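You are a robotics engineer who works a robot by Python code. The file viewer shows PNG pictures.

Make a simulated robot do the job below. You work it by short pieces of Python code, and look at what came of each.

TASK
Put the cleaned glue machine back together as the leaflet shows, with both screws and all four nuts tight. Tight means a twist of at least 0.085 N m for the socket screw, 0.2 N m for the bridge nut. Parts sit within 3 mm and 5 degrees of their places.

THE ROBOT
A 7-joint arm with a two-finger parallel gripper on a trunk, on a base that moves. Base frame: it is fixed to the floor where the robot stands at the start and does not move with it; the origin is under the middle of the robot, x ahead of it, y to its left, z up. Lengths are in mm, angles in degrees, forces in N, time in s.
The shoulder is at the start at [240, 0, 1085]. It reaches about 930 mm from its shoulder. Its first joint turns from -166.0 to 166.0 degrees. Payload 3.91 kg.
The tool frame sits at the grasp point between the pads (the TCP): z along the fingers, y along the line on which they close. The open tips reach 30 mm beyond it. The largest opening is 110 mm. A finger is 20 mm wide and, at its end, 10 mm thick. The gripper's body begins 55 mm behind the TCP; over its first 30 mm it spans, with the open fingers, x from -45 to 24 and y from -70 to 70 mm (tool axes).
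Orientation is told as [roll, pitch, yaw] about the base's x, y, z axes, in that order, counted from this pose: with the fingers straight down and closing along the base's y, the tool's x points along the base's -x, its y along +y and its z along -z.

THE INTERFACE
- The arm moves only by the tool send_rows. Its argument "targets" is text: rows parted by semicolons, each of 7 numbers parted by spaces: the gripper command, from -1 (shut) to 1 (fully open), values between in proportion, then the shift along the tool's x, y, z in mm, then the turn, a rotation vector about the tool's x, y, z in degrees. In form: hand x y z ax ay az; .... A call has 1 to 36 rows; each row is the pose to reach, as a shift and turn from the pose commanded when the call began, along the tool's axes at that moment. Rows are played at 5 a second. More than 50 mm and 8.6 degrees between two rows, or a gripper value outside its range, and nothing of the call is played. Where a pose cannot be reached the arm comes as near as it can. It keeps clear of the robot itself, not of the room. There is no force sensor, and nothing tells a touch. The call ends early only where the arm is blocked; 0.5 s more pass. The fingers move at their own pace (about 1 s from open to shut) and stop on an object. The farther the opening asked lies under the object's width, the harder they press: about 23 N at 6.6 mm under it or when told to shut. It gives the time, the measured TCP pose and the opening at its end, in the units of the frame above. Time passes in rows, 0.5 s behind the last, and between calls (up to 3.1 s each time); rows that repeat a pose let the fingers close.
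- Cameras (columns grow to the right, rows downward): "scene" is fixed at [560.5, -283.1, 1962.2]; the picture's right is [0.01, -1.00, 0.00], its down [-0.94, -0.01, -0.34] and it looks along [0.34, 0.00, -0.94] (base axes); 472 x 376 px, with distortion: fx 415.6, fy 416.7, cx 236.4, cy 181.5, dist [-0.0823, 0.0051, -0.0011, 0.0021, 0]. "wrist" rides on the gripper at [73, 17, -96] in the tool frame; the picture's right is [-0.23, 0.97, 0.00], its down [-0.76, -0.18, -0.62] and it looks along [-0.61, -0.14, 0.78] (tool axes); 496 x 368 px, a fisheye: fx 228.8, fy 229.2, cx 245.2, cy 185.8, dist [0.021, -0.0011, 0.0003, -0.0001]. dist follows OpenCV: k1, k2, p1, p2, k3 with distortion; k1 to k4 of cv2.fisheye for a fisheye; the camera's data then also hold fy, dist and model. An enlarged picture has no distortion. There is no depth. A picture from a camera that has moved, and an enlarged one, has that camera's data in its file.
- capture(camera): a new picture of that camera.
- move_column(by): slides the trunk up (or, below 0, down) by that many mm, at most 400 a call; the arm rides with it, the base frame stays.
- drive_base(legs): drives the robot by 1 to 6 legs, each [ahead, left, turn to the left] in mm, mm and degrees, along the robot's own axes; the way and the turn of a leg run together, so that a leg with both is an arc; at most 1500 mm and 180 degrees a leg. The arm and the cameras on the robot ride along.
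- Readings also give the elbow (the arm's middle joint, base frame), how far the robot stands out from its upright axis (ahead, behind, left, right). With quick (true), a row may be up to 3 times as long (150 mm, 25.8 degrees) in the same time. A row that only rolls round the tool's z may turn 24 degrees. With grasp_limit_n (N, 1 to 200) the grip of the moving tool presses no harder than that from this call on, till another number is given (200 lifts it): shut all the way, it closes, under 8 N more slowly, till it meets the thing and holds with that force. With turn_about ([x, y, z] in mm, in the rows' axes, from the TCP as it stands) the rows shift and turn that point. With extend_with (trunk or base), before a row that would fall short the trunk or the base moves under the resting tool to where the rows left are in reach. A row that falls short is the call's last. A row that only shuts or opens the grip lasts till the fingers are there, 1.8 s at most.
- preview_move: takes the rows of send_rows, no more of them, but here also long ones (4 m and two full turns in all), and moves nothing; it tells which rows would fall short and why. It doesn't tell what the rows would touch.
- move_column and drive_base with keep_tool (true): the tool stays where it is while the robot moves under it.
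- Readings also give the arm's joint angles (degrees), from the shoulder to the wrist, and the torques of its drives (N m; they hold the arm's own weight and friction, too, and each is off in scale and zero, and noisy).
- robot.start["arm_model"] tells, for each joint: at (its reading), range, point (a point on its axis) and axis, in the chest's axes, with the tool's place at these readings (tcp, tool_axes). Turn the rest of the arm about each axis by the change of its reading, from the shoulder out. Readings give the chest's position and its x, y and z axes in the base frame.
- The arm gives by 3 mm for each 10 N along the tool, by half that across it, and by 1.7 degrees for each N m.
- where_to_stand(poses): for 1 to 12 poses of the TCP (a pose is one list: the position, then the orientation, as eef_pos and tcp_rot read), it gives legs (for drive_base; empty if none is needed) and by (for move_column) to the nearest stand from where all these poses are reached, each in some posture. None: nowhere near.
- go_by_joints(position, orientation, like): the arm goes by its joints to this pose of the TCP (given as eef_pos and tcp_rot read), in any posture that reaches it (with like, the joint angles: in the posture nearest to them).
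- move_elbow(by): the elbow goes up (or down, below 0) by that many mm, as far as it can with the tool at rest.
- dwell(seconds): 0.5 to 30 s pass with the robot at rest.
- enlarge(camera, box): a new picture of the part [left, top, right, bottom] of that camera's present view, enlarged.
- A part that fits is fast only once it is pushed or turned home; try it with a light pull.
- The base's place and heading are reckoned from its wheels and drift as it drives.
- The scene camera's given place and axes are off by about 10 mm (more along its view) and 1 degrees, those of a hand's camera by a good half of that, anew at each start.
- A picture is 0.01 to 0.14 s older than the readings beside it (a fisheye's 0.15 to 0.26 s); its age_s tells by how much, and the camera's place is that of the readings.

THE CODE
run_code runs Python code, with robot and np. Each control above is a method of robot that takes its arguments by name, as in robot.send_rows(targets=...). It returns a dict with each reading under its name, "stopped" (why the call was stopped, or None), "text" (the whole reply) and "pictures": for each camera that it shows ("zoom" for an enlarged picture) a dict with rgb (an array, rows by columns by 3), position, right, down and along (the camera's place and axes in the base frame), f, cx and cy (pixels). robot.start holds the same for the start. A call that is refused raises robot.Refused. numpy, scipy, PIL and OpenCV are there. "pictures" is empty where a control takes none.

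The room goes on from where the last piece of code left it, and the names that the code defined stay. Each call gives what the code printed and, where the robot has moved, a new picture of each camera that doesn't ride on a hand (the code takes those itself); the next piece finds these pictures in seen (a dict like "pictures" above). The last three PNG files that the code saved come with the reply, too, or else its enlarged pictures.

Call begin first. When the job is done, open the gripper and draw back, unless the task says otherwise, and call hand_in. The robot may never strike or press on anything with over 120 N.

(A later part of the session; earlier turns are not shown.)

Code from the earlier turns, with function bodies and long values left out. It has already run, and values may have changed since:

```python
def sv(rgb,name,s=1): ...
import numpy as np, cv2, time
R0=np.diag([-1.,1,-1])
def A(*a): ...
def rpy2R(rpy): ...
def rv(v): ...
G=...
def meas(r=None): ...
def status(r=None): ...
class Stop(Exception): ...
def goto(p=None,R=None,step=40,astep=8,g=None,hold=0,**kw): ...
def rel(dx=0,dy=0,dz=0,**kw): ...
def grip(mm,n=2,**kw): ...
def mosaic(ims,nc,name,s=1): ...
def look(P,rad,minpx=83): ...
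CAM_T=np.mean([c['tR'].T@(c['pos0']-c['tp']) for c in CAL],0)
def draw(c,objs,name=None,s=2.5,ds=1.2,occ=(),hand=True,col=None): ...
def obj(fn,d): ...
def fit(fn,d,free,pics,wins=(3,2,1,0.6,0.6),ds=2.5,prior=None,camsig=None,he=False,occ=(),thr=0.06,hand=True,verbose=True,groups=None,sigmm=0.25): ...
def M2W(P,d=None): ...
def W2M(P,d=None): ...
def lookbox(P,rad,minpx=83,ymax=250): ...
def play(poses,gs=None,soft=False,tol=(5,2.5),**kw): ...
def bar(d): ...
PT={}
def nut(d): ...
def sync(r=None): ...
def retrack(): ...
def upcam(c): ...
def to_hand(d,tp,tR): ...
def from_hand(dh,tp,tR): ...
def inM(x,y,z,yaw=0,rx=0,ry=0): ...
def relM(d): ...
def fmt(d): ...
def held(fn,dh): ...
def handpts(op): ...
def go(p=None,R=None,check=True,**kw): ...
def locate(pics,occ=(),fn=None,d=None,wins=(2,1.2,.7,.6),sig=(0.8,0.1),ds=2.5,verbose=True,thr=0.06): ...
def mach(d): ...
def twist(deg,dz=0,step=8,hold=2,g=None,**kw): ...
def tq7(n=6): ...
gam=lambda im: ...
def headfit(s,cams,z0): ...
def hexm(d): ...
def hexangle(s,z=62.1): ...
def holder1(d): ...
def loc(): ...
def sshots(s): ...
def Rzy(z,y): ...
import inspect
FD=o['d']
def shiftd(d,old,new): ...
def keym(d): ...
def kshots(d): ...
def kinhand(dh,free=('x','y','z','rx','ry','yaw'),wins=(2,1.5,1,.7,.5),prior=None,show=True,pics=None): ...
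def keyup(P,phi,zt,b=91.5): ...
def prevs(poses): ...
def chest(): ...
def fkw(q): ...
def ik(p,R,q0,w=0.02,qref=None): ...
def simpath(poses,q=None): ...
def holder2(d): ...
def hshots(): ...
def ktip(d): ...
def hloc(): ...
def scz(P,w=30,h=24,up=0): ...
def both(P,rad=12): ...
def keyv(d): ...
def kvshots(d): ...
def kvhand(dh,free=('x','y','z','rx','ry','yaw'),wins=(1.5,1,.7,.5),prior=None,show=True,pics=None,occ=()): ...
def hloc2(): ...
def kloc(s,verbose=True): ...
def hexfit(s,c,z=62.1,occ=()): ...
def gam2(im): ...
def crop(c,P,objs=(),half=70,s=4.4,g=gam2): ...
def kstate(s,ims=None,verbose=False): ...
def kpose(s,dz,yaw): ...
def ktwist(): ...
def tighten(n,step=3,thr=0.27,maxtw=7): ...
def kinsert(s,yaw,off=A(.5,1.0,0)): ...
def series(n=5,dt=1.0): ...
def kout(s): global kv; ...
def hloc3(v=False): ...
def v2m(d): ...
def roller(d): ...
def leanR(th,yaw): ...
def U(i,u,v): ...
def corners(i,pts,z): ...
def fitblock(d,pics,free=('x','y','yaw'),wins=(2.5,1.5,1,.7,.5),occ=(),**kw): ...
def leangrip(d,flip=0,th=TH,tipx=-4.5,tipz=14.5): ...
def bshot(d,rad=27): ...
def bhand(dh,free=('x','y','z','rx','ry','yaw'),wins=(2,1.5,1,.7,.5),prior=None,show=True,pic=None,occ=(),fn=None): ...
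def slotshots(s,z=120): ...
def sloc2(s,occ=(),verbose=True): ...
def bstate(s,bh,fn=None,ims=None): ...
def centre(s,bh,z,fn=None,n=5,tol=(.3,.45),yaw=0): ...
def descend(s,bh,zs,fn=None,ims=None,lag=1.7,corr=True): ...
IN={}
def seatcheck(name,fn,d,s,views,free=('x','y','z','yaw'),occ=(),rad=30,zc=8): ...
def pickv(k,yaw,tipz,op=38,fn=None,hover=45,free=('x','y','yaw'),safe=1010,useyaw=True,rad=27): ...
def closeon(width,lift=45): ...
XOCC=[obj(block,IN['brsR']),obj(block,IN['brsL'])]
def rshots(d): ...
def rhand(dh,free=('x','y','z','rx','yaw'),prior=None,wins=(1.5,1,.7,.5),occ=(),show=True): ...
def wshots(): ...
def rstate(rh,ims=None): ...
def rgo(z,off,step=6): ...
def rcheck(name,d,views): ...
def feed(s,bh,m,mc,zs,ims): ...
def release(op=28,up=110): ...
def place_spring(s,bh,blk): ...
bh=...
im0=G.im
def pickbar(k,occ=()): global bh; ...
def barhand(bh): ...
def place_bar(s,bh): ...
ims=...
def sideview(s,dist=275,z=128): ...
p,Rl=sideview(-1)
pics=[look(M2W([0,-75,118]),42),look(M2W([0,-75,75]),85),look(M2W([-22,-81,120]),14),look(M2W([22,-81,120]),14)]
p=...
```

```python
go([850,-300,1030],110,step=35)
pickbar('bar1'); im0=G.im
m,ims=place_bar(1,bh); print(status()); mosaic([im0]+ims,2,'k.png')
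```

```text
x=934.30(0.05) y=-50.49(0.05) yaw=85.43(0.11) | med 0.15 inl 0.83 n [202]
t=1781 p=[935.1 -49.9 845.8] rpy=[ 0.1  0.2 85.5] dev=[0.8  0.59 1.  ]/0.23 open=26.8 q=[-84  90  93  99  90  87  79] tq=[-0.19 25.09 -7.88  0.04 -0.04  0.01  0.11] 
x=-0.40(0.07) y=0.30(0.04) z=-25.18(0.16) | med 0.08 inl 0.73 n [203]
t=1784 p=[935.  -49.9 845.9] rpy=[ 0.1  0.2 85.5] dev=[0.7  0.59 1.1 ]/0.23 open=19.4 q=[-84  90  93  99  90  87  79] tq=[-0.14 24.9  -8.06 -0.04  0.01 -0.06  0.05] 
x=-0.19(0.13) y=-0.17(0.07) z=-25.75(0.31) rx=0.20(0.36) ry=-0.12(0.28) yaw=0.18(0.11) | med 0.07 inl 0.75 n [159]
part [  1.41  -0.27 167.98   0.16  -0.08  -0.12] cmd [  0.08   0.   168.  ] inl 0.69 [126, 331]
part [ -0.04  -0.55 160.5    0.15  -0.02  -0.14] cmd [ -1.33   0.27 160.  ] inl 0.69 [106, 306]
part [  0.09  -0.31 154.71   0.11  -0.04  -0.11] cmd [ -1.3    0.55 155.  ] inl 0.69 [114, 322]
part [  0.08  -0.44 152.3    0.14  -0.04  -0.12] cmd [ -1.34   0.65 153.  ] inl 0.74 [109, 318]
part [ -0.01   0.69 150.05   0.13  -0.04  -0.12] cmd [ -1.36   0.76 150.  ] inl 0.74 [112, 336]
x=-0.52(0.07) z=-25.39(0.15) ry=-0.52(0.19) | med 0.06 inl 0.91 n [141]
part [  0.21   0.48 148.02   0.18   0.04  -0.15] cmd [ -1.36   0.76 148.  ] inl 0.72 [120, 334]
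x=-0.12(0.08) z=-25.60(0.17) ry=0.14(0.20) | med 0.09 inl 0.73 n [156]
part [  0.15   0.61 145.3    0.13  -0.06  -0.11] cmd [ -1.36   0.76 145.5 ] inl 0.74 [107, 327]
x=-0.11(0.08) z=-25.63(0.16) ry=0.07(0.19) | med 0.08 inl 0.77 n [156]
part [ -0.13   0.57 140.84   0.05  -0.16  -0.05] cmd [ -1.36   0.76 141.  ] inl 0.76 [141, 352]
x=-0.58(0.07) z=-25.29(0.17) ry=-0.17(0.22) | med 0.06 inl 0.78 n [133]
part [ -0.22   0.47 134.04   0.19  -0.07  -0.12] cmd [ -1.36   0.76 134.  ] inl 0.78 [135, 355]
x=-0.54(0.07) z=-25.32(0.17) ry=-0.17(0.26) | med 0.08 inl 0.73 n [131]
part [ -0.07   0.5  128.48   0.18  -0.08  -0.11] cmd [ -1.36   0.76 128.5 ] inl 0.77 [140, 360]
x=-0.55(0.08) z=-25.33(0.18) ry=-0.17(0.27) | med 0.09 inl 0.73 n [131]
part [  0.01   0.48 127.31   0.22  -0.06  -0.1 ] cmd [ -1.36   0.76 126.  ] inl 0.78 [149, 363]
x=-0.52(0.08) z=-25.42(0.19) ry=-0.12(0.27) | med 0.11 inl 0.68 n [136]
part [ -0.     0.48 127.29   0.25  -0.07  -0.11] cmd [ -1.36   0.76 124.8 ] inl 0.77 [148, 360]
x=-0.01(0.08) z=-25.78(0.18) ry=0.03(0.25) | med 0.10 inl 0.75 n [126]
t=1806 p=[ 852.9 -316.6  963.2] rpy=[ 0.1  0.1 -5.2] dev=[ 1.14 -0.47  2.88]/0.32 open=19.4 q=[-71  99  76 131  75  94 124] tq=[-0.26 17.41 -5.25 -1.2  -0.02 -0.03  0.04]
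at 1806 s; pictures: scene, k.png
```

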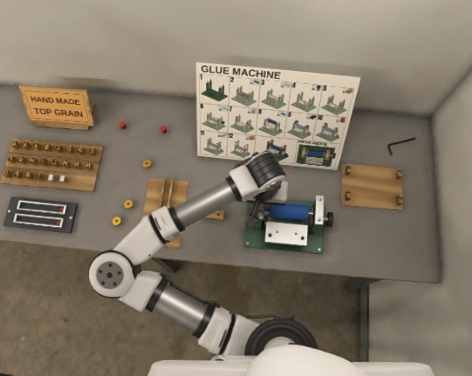

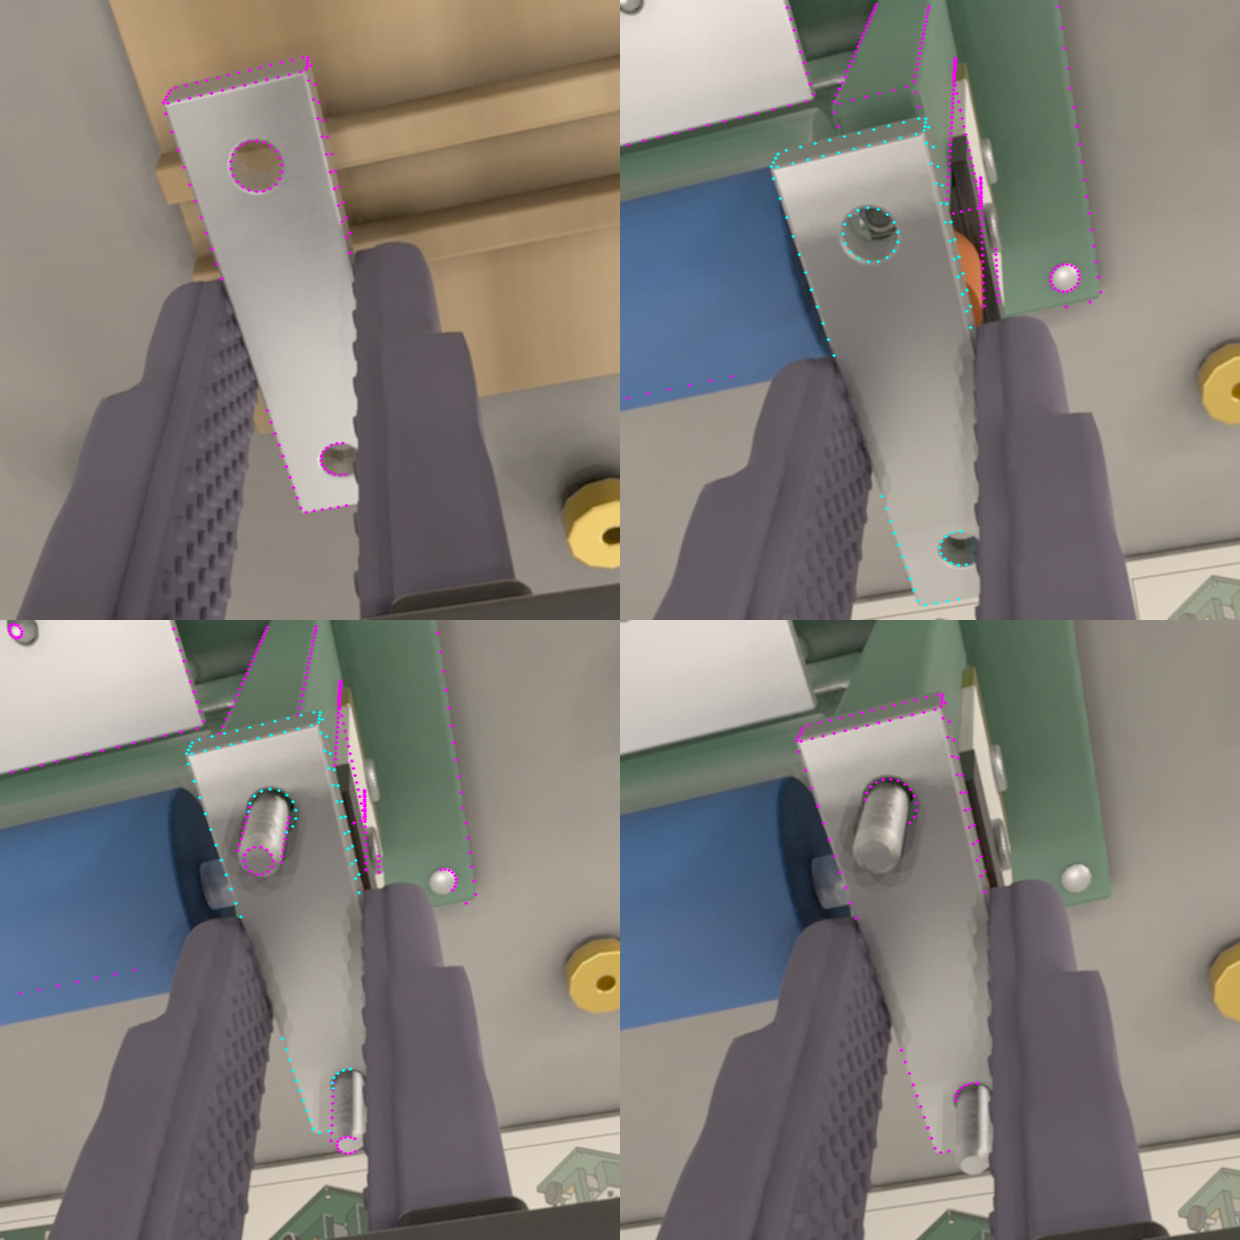

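```python
rel(dz=2,hold=1); release(op=28,up=65); grip(70,2)
ims=seatcheck('barL',bar,dict(PT['bar1'],**inM(0,75,127.3)),1,[([0,60,205],85)],free=('x','y','z','yaw'),zc=0,rad=45); XOCC.append(obj(bar,IN['barL']))
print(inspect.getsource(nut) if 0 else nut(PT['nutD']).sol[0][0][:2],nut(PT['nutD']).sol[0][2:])
def picknut(k,yaw=85):
    global nh
    d=PT[k]; d['z']=813.3; d['yaw']+=30*np.round((yaw-d['yaw'])/30)
    go(A(d['x'],d['y'],1010),d['yaw'],step=35); grip(40,2); go(A(d['x'],d['y'],860),d['yaw'],step=25)
    pic=bshot(dict(d,h=0),20); best=None
    for dy in (0,10,-10):
        o=fit(nut,dict(d,yaw=d['yaw']+dy),['x','y','yaw'],[pic],wins=(3,2,1.2,.7,.5,.4),ds=.7,thr=.04,sigmm=.15,verbose=False)
        if best is None or o['inl']>best['inl']: best=o
    d=PT[k]=best['d']; print(fmt(d),best['inl']); G.im0=draw(dict(pic,rgb=gam(pic['rgb'])),[obj(nut,d)],None,1.25,ds=1.2)
    if best['inl']<0.75: sv(G.im0,'k.png'); raise Stop('poor fit')
    go(A(d['x'],d['y'],813.3-9+30),d['yaw'],step=6)
    for i in range(3):
        b0=bhand(to_hand(d,G.p,G.R),('x','y','z'),fn=nut,pic=bshot(dict(d,h=0),20),show=False)
        if abs(b0['x'])<.45 and abs(b0['y'])<1.2: break
        goto(G.p+G.R@R0@A(b0['x'],b0['y'],0)*.7,hold=3)
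    closeon(23.6)
    nh=bhand(dict(b0,y=0),prior={'y':.3,'x':1,'z':1,'rx':.4,'yaw':2,'ry':.7},wins=(1.5,1,.7,.5),show=False,fn=nut,pic=bshot(dict(from_hand(b0,G.p,G.R),h=0),20))
picknut('nutD'); mosaic(ims+[G.im0,G.im],3,'k.png')
```

```text
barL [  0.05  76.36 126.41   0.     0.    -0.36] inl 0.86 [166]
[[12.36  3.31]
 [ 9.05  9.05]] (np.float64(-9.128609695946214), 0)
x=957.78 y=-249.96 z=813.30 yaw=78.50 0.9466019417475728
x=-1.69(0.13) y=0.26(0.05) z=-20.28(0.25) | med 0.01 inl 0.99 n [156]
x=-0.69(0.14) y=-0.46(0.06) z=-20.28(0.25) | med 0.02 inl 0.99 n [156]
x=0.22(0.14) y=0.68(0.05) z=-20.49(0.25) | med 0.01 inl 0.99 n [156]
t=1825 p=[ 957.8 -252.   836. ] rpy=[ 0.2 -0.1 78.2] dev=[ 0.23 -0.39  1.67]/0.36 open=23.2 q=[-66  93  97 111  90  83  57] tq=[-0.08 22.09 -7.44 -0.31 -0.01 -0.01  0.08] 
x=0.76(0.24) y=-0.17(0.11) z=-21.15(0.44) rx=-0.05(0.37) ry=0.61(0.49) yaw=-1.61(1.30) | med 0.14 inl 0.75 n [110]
at 1827 s; pictures: scene, k.png
```

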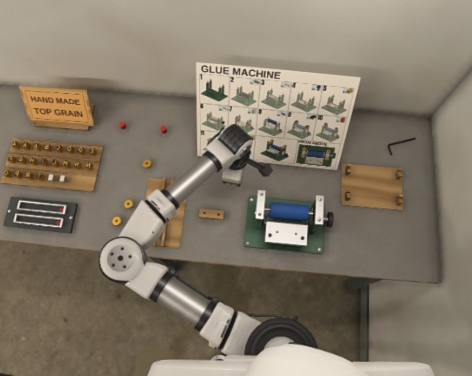

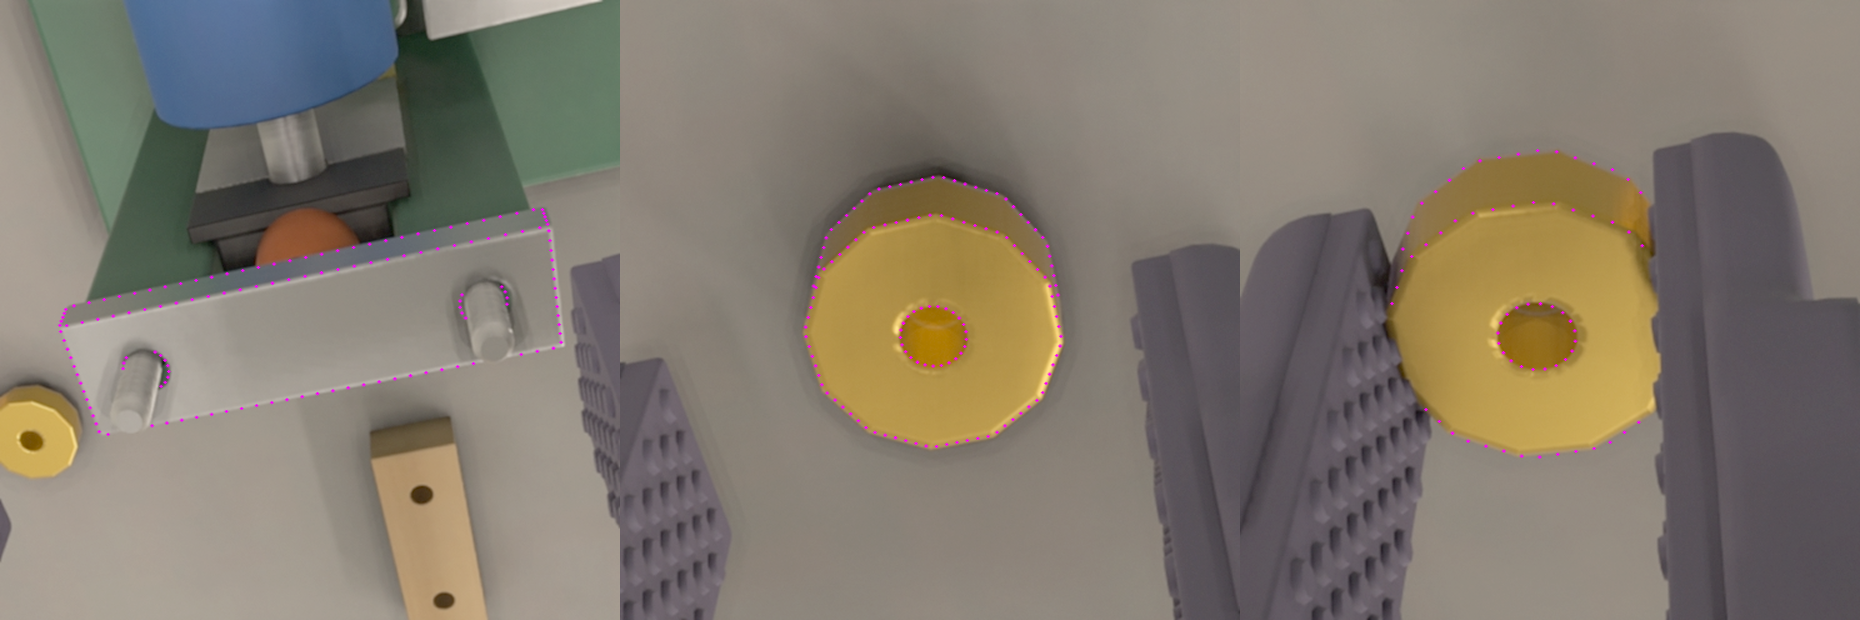

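```python
IN['barL'].update(inM(0,75.3,127.3)); IN['barR'].update(inM(-.4,-74.9,127.3)); XOCC[-1]=obj(bar,IN['barL']); XOCC[-2]=obj(bar,IN['barR'])
def nshots(st): return [look(M2W([st[0],st[1],140]),45),lookbox(M2W([[-82,np.sign(st[1])*55,62],[-60,np.sign(st[1])*105,0],[55,np.sign(st[1])*105,0],[-27,st[1],145],[27,st[1],145],[0,0,60]]),6)]
def nloc(st,occ=()): return locate(nshots(st),fn=mach,occ=list(occ)+XOCC,verbose=False,ds=2)
def nstate(st,nh,ims=None):
    tp,tR,cams=nloc(st,[held(nut,nh)]); m=relM(from_hand(nh,tp,tR)); mc=relM(from_hand(nh,G.p,G.R)); s0=A(st[0],st[1],0)
    print('nut',m[:3]-s0,m[3:5],'cmd',mc[:3]-s0,'inl %.2f'%G.fit['inl'],G.fit['n'],'q7 %.0f tq7 %.2f'%(G.r['joint angles'][6],G.r['joint torques'][6]))
    if ims is not None: ims.append(draw(dict(cams[0],rgb=gam(cams[0]['rgb'])),[obj(mach,FD),obj(nut,from_hand(nh,tp,tR))],None,1.25,ds=2,occ=XOCC))
    return m,mc
def npose(nh,x,y,z,yaw):
    R=rpy2R([0,0,yaw]); return M2W([x,y,z])-R@R0@A(nh['x'],nh['y'],nh['z']),R
def put_nut(st,nh):
    y0=275 if st[1]>0 else 250
    go(A(G.p[0],G.p[1],1020),step=30); mid=(G.p+M2W([st[0],st[1],0]))/2; go(A(mid[0],mid[1],1025),175,step=30)
    go(*npose(nh,st[0],st[1],195,y0),step=30); go(*npose(nh,st[0],st[1],175,y0),step=10); offs=[]; print(status())
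    m,mc=nstate(st,nh); offs.append(m[:2]-mc[:2])
    for z in (168,163,160.5):
        off=-np.mean(offs,0); goto(*npose(nh,st[0]+off[0],st[1]+off[1],z,y0),step=3,hold=3); ims=[]; m,mc=nstate(st,nh,ims); offs.append(m[:2]-mc[:2])
    G.contact=True; off=-np.mean(offs,0)
    for z in (158,156.5,155,153.5,152,150.5,149):
        goto(*npose(nh,st[0]+off[0],st[1]+off[1],z,y0),step=1.5,hold=3); m,mc=nstate(st,nh,ims)
        if m[2]-mc[2]>1.2: break
    G.off=off; return m,[ims[0],ims[-1]]
st=(27,75); m,ims=put_nut(st,nh); mosaic(ims,2,'k.png',1.5)
```

```text
t=1837 p=[ 881.1 -318.8 1006.2] rpy=[  0.2   0.  -85.3] dev=[ 1.28 -0.02  0.27]/0.35 open=23.2 q=[ -70  110   77  124   66   89 -151] tq=[-0.04 18.26 -7.07 -2.25 -0.01  0.    0.02] 
nut [  1.09  -0.77 174.66] [0.13 0.6 ] cmd [  0.05   0.01 175.01] inl 0.52 [125, 311] q7 -151 tq7 0.02
nut [  0.51   0.66 169.04] [0.14 0.63] cmd [ -1.05   0.77 168.  ] inl 0.73 [123, 312] q7 -151 tq7 0.00
nut [  0.91  -0.38 163.07] [0.09 0.6 ] cmd [ -1.3    0.44 163.  ] inl 0.70 [116, 311] q7 -151 tq7 0.09
nut [ -0.19  -0.34 161.03] [0.09 0.59] cmd [ -1.61   0.57 160.5 ] inl 0.70 [116, 312] q7 -151 tq7 0.08
nut [ -0.12  -0.34 158.74] [0.09 0.59] cmd [ -1.56   0.66 158.  ] inl 0.65 [116, 309] q7 -151 tq7 0.08
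nut [ -0.03  -0.53 156.96] [0.13 0.61] cmd [ -1.56   0.66 156.5 ] inl 0.67 [118, 315] q7 -151 tq7 0.06
nut [ -0.02  -0.55 155.74] [0.11 0.64] cmd [ -1.56   0.66 155.  ] inl 0.67 [123, 318] q7 -151 tq7 0.06
nut [  0.04  -0.46 154.08] [0.11 0.63] cmd [ -1.56   0.66 153.5 ] inl 0.66 [131, 322] q7 -151 tq7 0.04
nut [  0.26   0.01 153.09] [0.18 0.49] cmd [ -1.56   0.66 152.  ] inl 0.71 [129, 327] q7 -151 tq7 0.06
nut [  0.35  -0.02 151.66] [0.13 0.47] cmd [ -1.56   0.66 150.5 ] inl 0.69 [133, 320] q7 -151 tq7 0.08
nut [  0.37   0.01 150.39] [0.13 0.44] cmd [ -1.56   0.66 149.  ] inl 0.67 [131, 323] q7 -151 tq7 0.07
at 1847 s; pictures: scene, k.png
```

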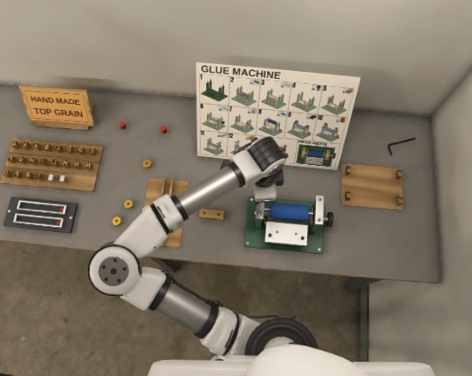

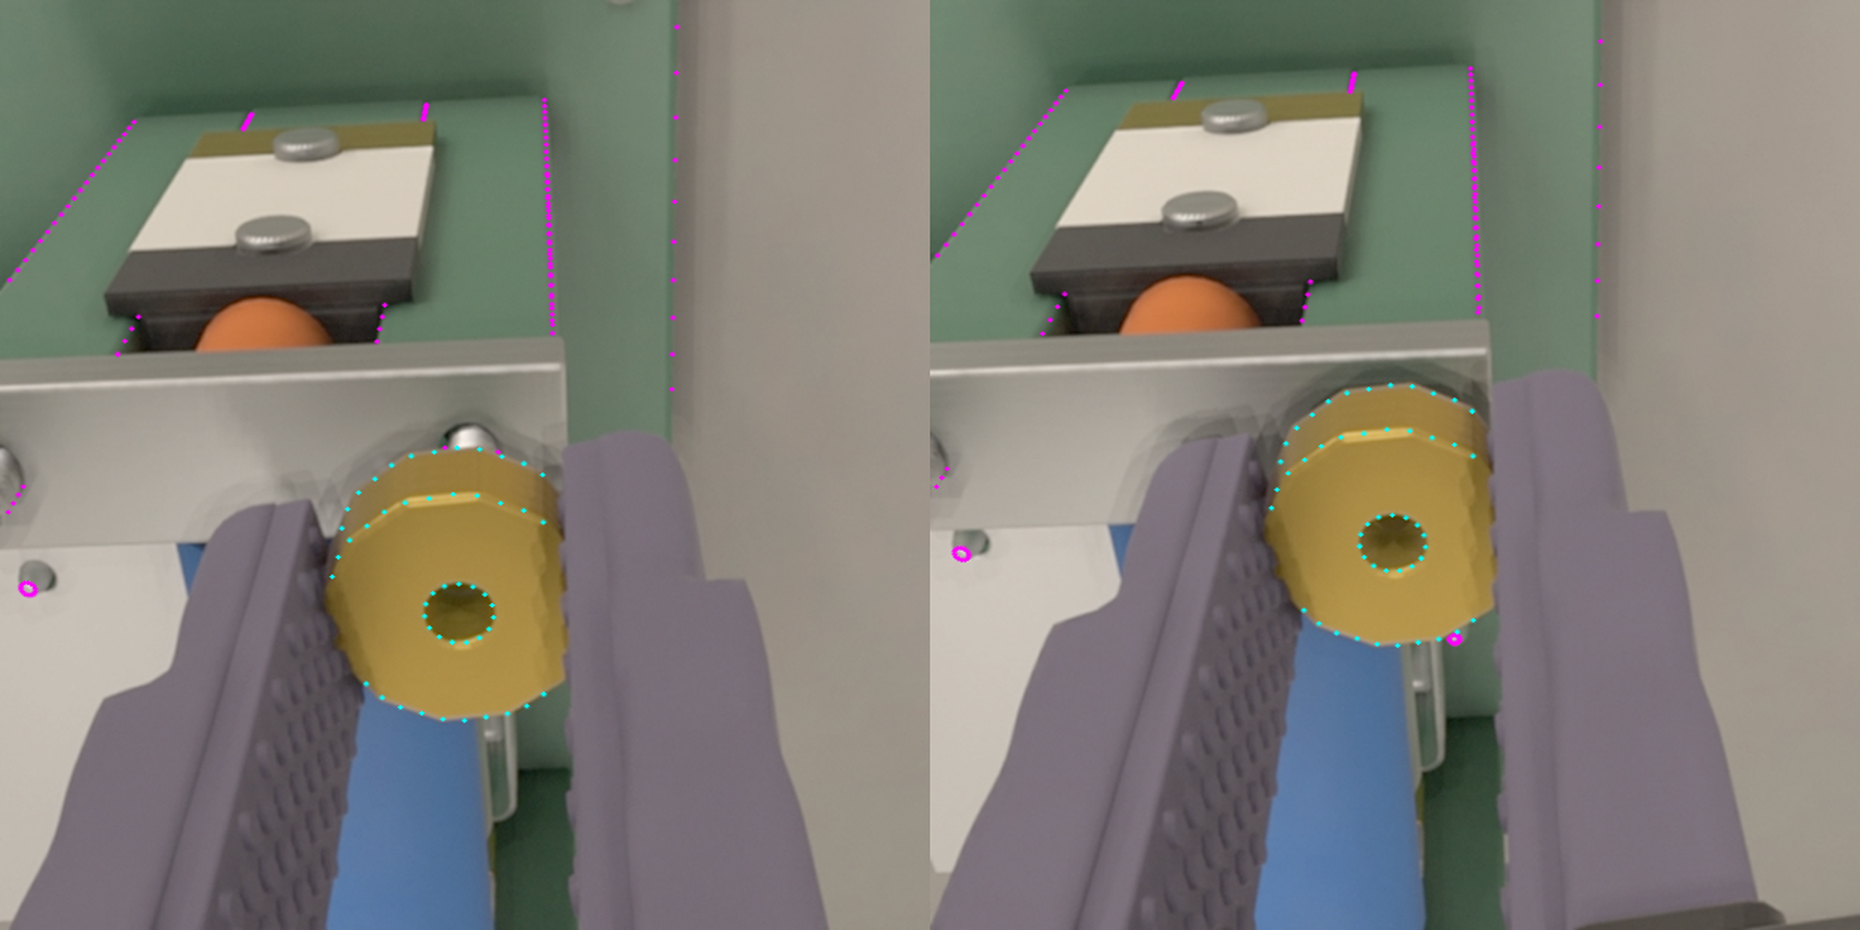

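```python
y0=275; last=150.39
for z in (148,147,146,145,144,143,142,141,140):
    goto(*npose(nh,st[0]+G.off[0],st[1]+G.off[1],z,y0),hold=3); ims=[]; m,mc=nstate(st,nh,ims)
    if m[2]-mc[2]>2.2: break
n2=bhand(nh,('x','z','ry'),prior={'x':.5,'z':1,'ry':2},wins=(1.5,1,.7,.5),show=False,fn=nut,pic=bshot(dict(from_hand(nh,G.p,G.R),h=0),20))
mosaic([ims[0],G.im],2,'k.png',1.5); print(status())
```

```text
nut [  0.28   0.06 148.8 ] [0.11 0.57] cmd [ -1.56   0.66 148.  ] inl 0.61 [112, 307] q7 -151 tq7 0.08
nut [  0.11  -0.49 147.06] [0.24 0.54] cmd [ -1.56   0.66 147.  ] inl 0.71 [135, 328] q7 -152 tq7 0.03
nut [  0.33  -0.32 146.31] [0.23 0.45] cmd [ -1.56   0.66 146.  ] inl 0.72 [128, 330] q7 -152 tq7 0.07
nut [  0.31  -0.37 146.32] [0.31 0.52] cmd [ -1.56   0.66 145.  ] inl 0.72 [128, 328] q7 -152 tq7 0.08
nut [  0.14  -0.25 146.28] [0.35 0.48] cmd [ -1.56   0.66 144.  ] inl 0.70 [126, 324] q7 -152 tq7 0.04
x=0.39(0.12) z=-21.01(0.21) ry=-0.40(0.50) | med 0.08 inl 0.88 n [112]
t=1851 p=[ 878.7 -317.4  976.7] rpy=[  0.4  -0.1 -85.3] dev=[0.42 0.6  1.78]/0.51 open=23.2 q=[ -70  109   80  126   70   86 -152] tq=[-0.14 17.17 -5.19 -0.65 -0.57  0.29  0.04]
at 1851 s; pictures: scene, k.png
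```

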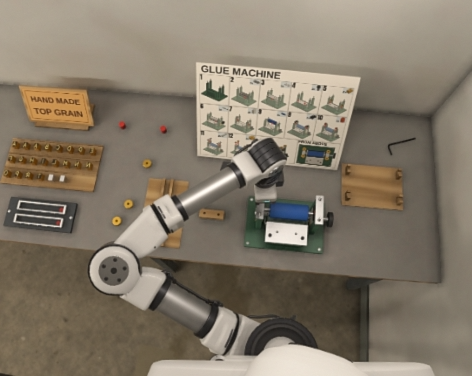

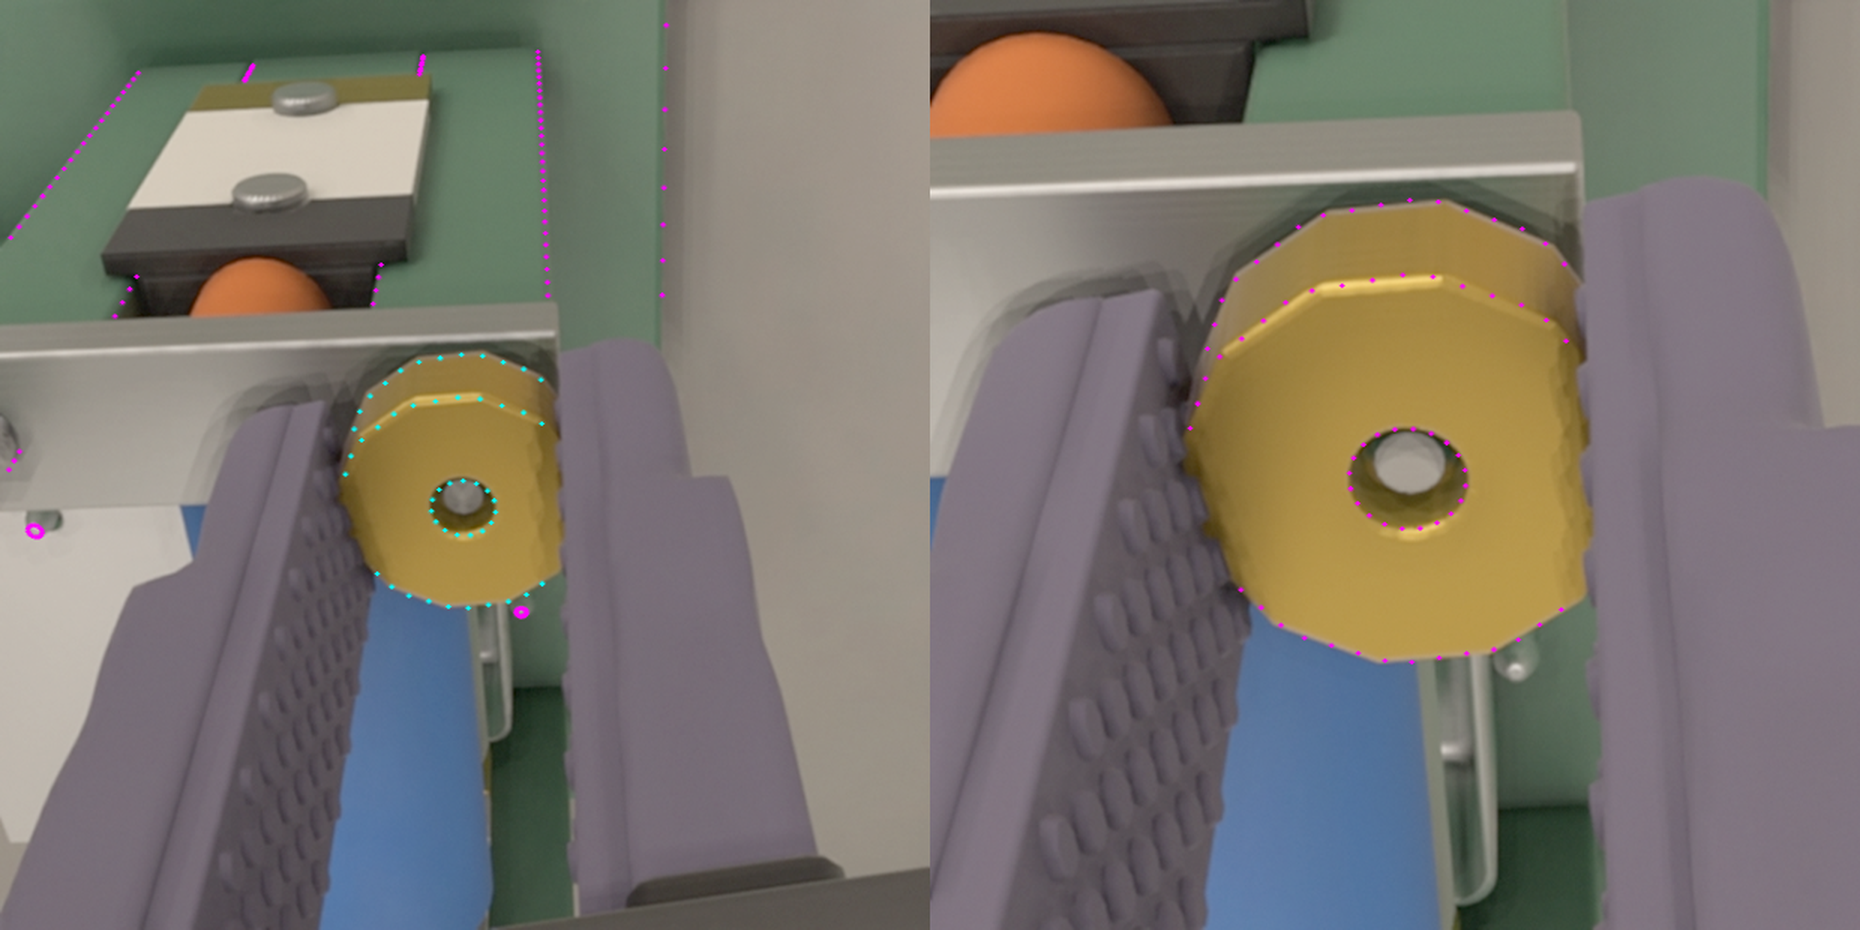

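```python
nh.update(x=0.5,z=-21.05,ry=0,rx=0,yaw=0)
def nturn(st,nh,z0,z1,ya,yb,off,step=8):
    n=int(np.ceil(abs(yb-ya)/step)); ps=[npose(nh,st[0]+off[0],st[1]+off[1],z0+(z1-z0)*i/n,ya+(yb-ya)*i/n) for i in range(1,n+1)]; return play(ps+[ps[-1]]*2)
off=A(-1.3,.5); goto(*npose(nh,st[0]+off[0],st[1]+off[1],145,275),hold=1)
ims=[]; z=145
for ya in (275,175,75):
    nturn(st,nh,z,z-.28,ya,ya-100,off); z-=.28; m,mc=nstate(st,nh,ims)
rel(dz=3.2,step=1,hold=3); print('light pull:'); m,mc=nstate(st,nh); rel(dz=-2,hold=2)
mosaic(ims,3,'k.png'); print(status())
```

```text
nut [ -0.11   0.4  145.75] [0.13 0.37] cmd [ -1.3    0.5  144.72] inl 0.57 [149, 216] q7 -55 tq7 0.14
nut [  0.06   0.17 145.39] [-0.24  0.08] cmd [ -1.3    0.5  144.44] inl 0.75 [56, 241] q7 44 tq7 0.11
nut [  0.32  -0.29 144.78] [-0.04 -0.05] cmd [ -1.3    0.5  144.16] inl 0.61 [113, 373] q7 145 tq7 0.10
light pull:
nut [  0.32  -0.24 144.67] [ 0.12 -0.05] cmd [ -1.3    0.5  147.36] inl 0.62 [101, 358] q7 145 tq7 -0.01
t=1863 p=[ 879.6 -318.9  975.8] rpy=[  0.1   0.1 -25. ] dev=[ 1.55 -0.31 -0.38]/0.14 open=23.2 q=[-67  97  75 126  75  98 145] tq=[-1.47 19.62 -6.59 -0.36 -0.35  0.65  0.04]
at 1863 s; pictures: scene, k.png
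```

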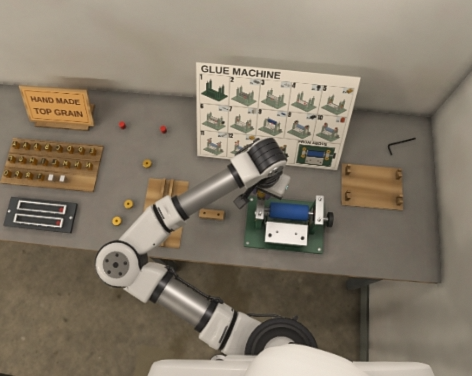

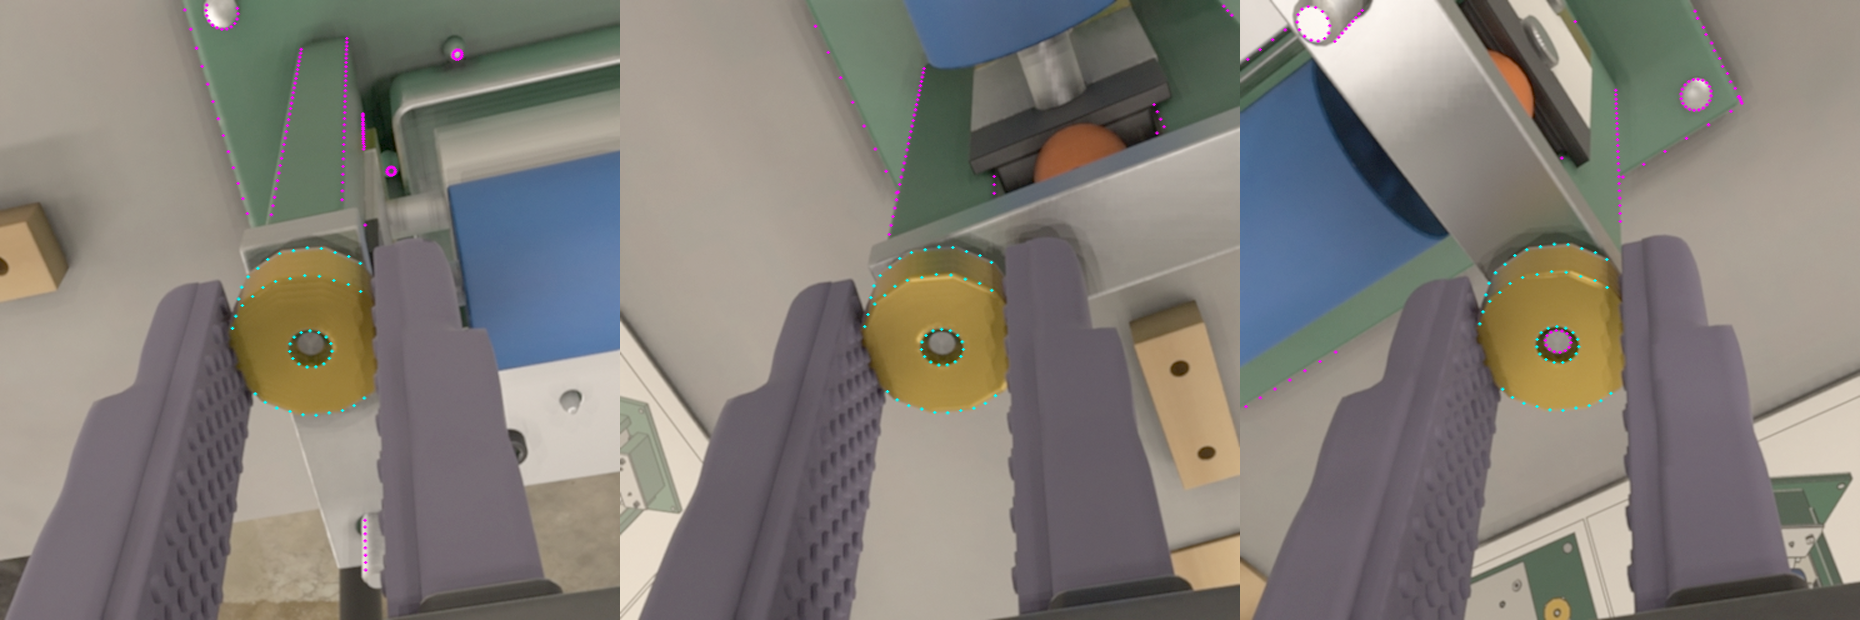

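```python
def nmeas(st,nh,free=('x','y','z','yaw')):
    """nut's pose in the hand and in M from one look"""
    pic=bshot(dict(from_hand(nh,*meas()),h=0),20); best=None
    for dy in (0,10,-10):
        o=fit(nut,dict(nh,yaw=nh['yaw']+dy),list(free),[upcam(pic)],wins=(1.5,1,.7,.5,.4),ds=.8,thr=.04,sigmm=.15,verbose=False,prior={'x':1,'y':1,'z':1.5,'yaw':20})
        if best is None or o['inl']>best['inl']: best=o
    G.im=draw(dict(best['cams'][0],rgb=gam(pic['rgb'])),[obj(nut,best['d'])],None,1.25,ds=1.2)
    tp,tR,cams=nloc(st,[held(nut,best['d'])]); m=relM(from_hand(best['d'],tp,tR))
    return best['d'],m,best['inl']
def rollrows(deg,step=20):
    n=int(np.ceil(abs(deg)/step)); return [(G.p,G.R@rv([0,0,-deg*i/n])) for i in range(1,n+1)]
def back_and_grip(st,ztop,y0,off):
    """open, spin back to y0, centre, look, close"""
    grip(33,4); G.contact=False; cur=G.yaw
    ps=rollrows(y0-cur); play(ps+[ps[-1]]*2,tol=(9,6)); G.yaw=y0; retrack()
    goto(M2W([st[0]+off[0],st[1]+off[1],ztop+21]),rpy2R([0,0,y0]),hold=3); G.contact=True
    n1,m,inl=nmeas(st,dict(nh,x=0,y=0,z=-21,yaw=0))
    dy=(n1['yaw']+15)%30-15
    if abs(dy)>3.5 and inl>.75: twist(dy,hold=1); G.yaw+=dy
    grip(27,2); grip(0,4)
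    print('  regrip: in hand %.2f %.2f %.2f yaw %.1f inl %.2f | top z %.2f | open %.1f q7 %.0f'%(n1['x'],n1['y'],n1['z'],dy,inl,m[2],G.r['opening'],G.r['joint angles'][6]))
    return n1,m
def nstroke(total=300,parts=3,thr=0.2,pitch=1.0):
    out=[]
    for i in range(parts):
        a=total/parts; n=int(np.ceil(a/16)); ps=[(G.p+A(0,0,-pitch*a/360*j/n),G.R@rv([0,0,a*j/n])) for j in range(1,n+1)]
        play(ps+[ps[-1]],tol=(9,6)); G.yaw-=a; t=G.r['joint torques'][6]
        if t>thr: t=(t+2*tq7(2)[0])/3
        out.append(t)
        if t>thr: break
    print('  stroke tq',np.array(out),'q7 %.0f open %.1f'%(G.r['joint angles'][6],G.r['opening'])); return out[-1]>thr
G.yaw=-25; off=A(-1.1,.4); zt=144.7
for k in range(3):
    n1,m=back_and_grip(st,zt,275,off); zt=m[2]
    if nstroke(): break
    zt-=.83
sv(G.im,'k.png')
```

```text
regrip: in hand -0.06 0.30 -19.79 yaw -7.2 inl 1.00 | top z 146.06 | open 24.5 q7 -144
  stroke tq [0.1  0.13 0.14] q7 151 open 24.5
  regrip: in hand -0.71 0.76 -20.85 yaw -6.4 inl 1.00 | top z 145.26 | open 23.0 q7 -146
  stroke tq [ 0.13 -0.01  0.06] q7 151 open 23.0
  regrip: in hand -0.33 0.65 -21.18 yaw 0.3 inl 0.97 | top z 144.35 | open 23.6 q7 -151
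  stroke tq [0.16 0.08 0.13] q7 145 open 22.8
at 1907 s; pictures: scene, k.png
```

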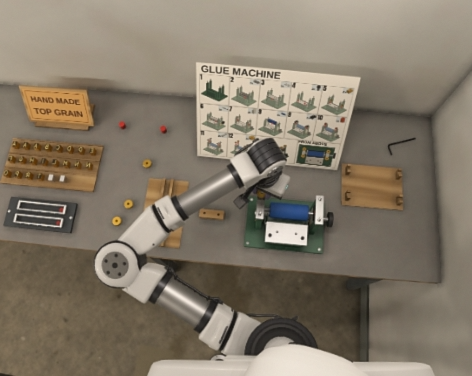

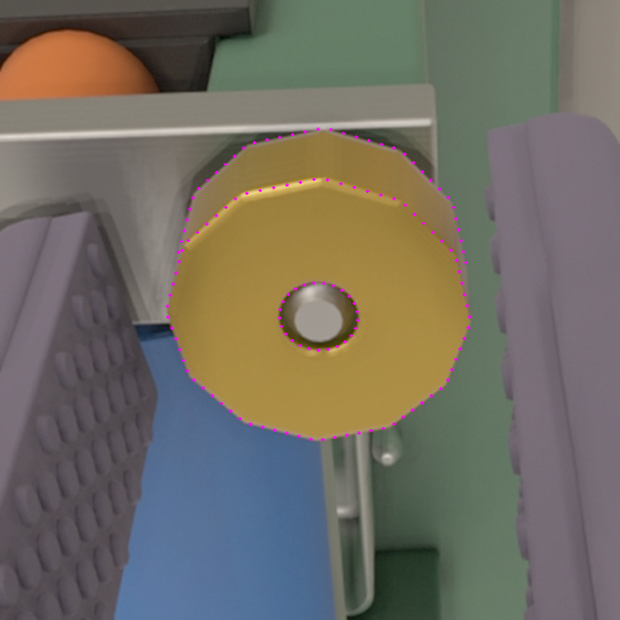

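```python
for k in range(7):
    n1,m=back_and_grip(st,zt,275,off); zt=m[2]
    if nstroke(parts=3 if zt>142.5 else 6): print('resistance'); break
    zt-=.83
n2,m2,inl=nmeas(st,n1); print(fmt(n2),m2,inl); sv(G.im,'k.png'); print(tq7(6))
```

```text
regrip: in hand -0.64 0.40 -21.22 yaw -6.8 inl 0.96 | top z 143.53 | open 24.9 q7 -145
  stroke tq [0.11 0.15 0.26] q7 150 open 23.2
resistance
x=0.46 y=-0.15 z=-21.51 rx=0.00 ry=0.00 yaw=-6.98 [ 27.03  75.02 142.14   0.04   0.14 -33.7 ] 0.9767441860465116
(np.float64(0.15), np.float64(0.02380476142847617))
at 1926 s; pictures: scene, k.png
```

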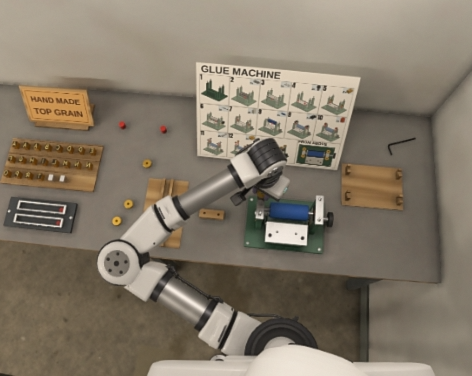

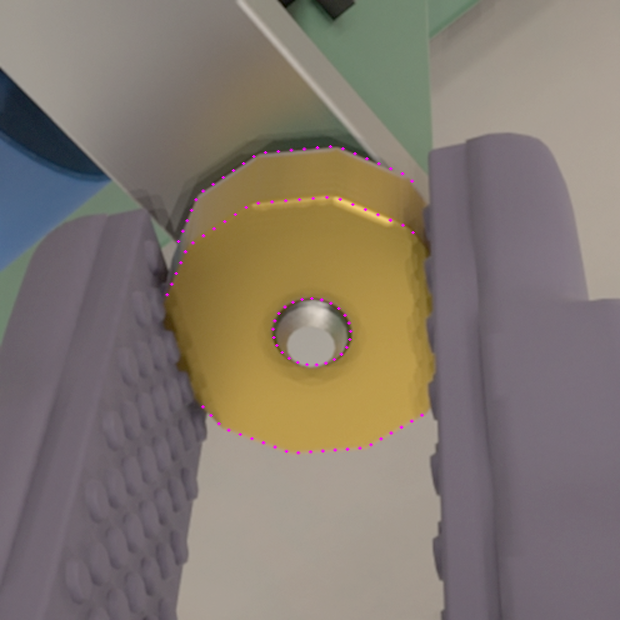

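```python
def nyaw(n):
    pic=bshot(dict(from_hand(n,*meas()),h=0),20); best=None
    for dy in (0,7,-7):
        o=fit(nut,dict(n,yaw=n['yaw']+dy),['x','y','z','yaw'],[upcam(pic)],wins=(1,.7,.5,.4),ds=.8,thr=.04,sigmm=.15,verbose=False,prior={'x':.5,'y':.5,'z':.5,'yaw':20})
        sc_=o['inl']-o['med']
        if best is None or sc_>best[0]: best=(sc_,o)
    return best[1]['d']
def ntight(n,steps,step=6,stop=9):
    log=[]
    for i in range(steps):
        if G.r['joint angles'][6]>158: break
        twist(-step,dz=-step/360,hold=1); G.yaw-=step; t0=G.r['joint torques'][6]; t=[robot.dwell(seconds=.5)['joint torques'][6] for j in range(3)]; n=nyaw(n)
        log.append((G.yaw,n['yaw'],t0,np.mean(t))); print('hand %.1f nut-in-hand %.1f nut %.1f | tq %.2f then %s | open %.1f'%(G.yaw,n['yaw'],G.r['tcp_rot'][2]%360+n['yaw'],t0,np.array(t),G.r['opening']))
        if np.mean(t)>stop: break
    return n,np.array(log)
n1,m=back_and_grip(st,142.3,245,off); n1=nyaw(dict(n1,yaw=0,y=0)); print(fmt(n1))
n1,log=ntight(n1,14)
```

```text
regrip: in hand -0.67 1.17 -20.33 yaw -13.9 inl 0.95 | top z 142.76 | open 23.7 q7 -109
x=-0.37 y=-0.06 z=-20.20 rx=0.00 ry=0.00 yaw=-0.25
hand 225.1 nut-in-hand -0.3 nut 225.1 | tq 0.36 then [0.24 0.2  0.13] | open 23.7
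hand 219.1 nut-in-hand -0.1 nut 219.2 | tq 0.38 then [0.22 0.14 0.13] | open 23.7
hand 213.1 nut-in-hand 0.0 nut 213.2 | tq 0.37 then [0.23 0.14 0.12] | open 23.7
hand 207.1 nut-in-hand 0.3 nut 207.8 | tq 0.35 then [0.27 0.2  0.18] | open 23.7
hand 201.1 nut-in-hand 0.1 nut 201.5 | tq 0.41 then [0.28 0.15 0.14] | open 23.7
hand 195.1 nut-in-hand 0.5 nut 196.0 | tq 0.39 then [0.27 0.19 0.15] | open 23.7
hand 189.1 nut-in-hand 2.5 nut 191.8 | tq 0.37 then [0.23 0.18 0.17] | open 23.9
hand 183.1 nut-in-hand 7.4 nut 190.8 | tq 0.36 then [0.25 0.15 0.17] | open 24.1
hand 177.1 nut-in-hand 12.7 nut 190.1 | tq 0.33 then [0.24 0.16 0.21] | open 24.7
hand 171.1 nut-in-hand 19.0 nut 190.2 | tq 0.17 then [0.17 0.16 0.16] | open 24.7
hand 165.1 nut-in-hand 25.0 nut 190.2 | tq 0.14 then [0.11 0.05 0.03] | open 24.0
hand 159.1 nut-in-hand 30.9 nut 190.1 | tq 0.11 then [-0.07  0.04  0.02] | open 23.6
hand 153.1 nut-in-hand 36.5 nut 190.1 | tq 0.31 then [0.23 0.18 0.22] | open 23.3
hand 147.1 nut-in-hand 38.6 nut 186.4 | tq 0.44 then [0.28 0.19 0.17] | open 22.9
at 1964 s; pictures: scene, 3184_zoom.png, 3189_zoom.png, 3194_zoom.png
```

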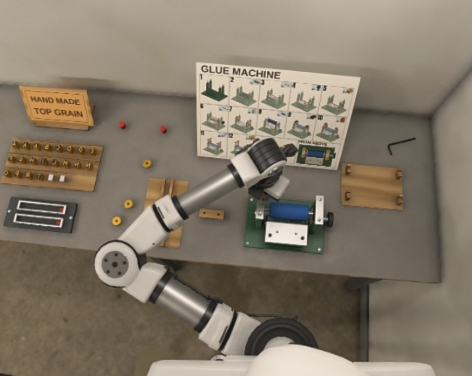

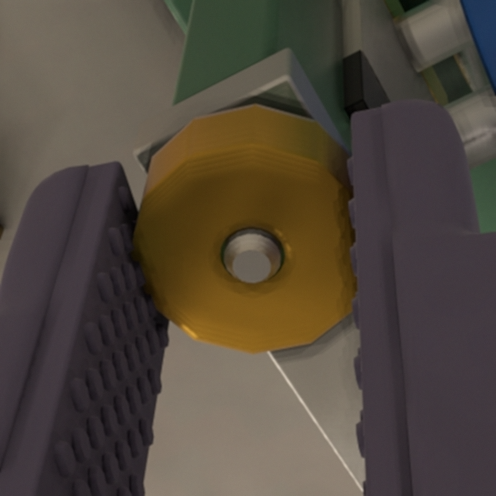

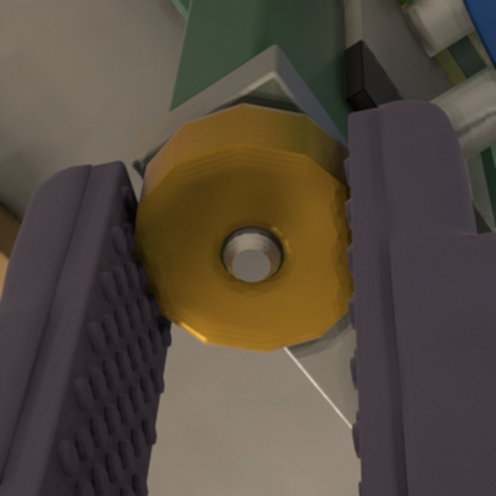

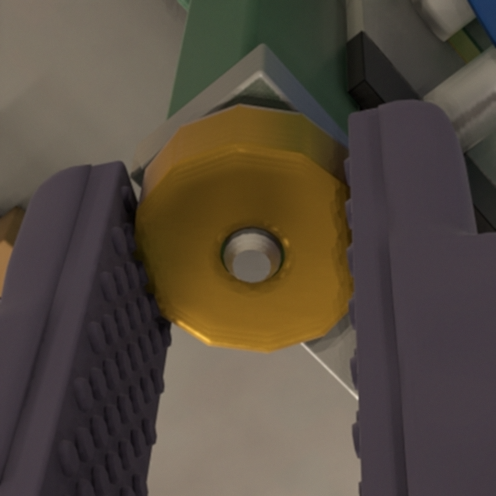

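```python
def ntight2(n,steps,step=7.5):
    log=[]
    for i in range(steps):
        if G.r['joint angles'][6]>155: break
        twist(-step,dz=0,hold=1); G.yaw-=step; t0=G.r['joint torques'][6]; n=nyaw(dict(n,yaw=n['yaw']+step/2))
        dv=(G.r['tcp_rot'][2]-G.yaw+180)%360-180
        log.append((G.yaw,n['yaw'],G.yaw+dv+n['yaw'],t0,dv,G.r['opening']))
    log=np.array(log); print('nut',np.round(log[:,2],1)); print('tq ',log[:,3]); print('dev',np.round(log[:,4],1)); print('inh',np.round(log[:,1]%30,0)); return n,log
n1,log=ntight2(n1,22); n2,m2,inl=nmeas(st,n1); print(fmt(n2),m2,inl); sv(G.im,'k.png')
```

```text
nut [179.2 172.  165.2 157.9 151.  148.1 145.5 147.  147.2 145.4 144.7 142.2 142.7 140.4 142.5 139.5 139.5 139.8 138.1 137.9 140.9 138.1]
tq  [0.46 0.53 0.44 0.58 0.58 0.42 0.35 0.13 0.16 0.03 0.4  0.55 0.39 0.36 0.27 0.13 0.02 0.52 0.43 0.35 0.25 0.11]
dev [ 0.7  0.6  0.6  0.8  0.5  0.6  0.5 -0.   0.1  0.1  0.4  0.9  0.4  0.1  0.4  0.2 -0.1  0.7  0.4  0.1  0.3  0.3]
inh [ 9.  9. 10. 10. 11. 15. 20. 30.  8. 13. 20. 24.  3.  8. 17. 22.  0.  7. 13. 21.  1.  6.]
x=0.63 y=-0.14 z=-20.91 rx=0.00 ry=0.00 yaw=155.84 [ 25.44  75.88 143.15   0.16  -0.14 143.12] 0.9776119402985075
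at 1977 s; pictures: scene, k.png
```

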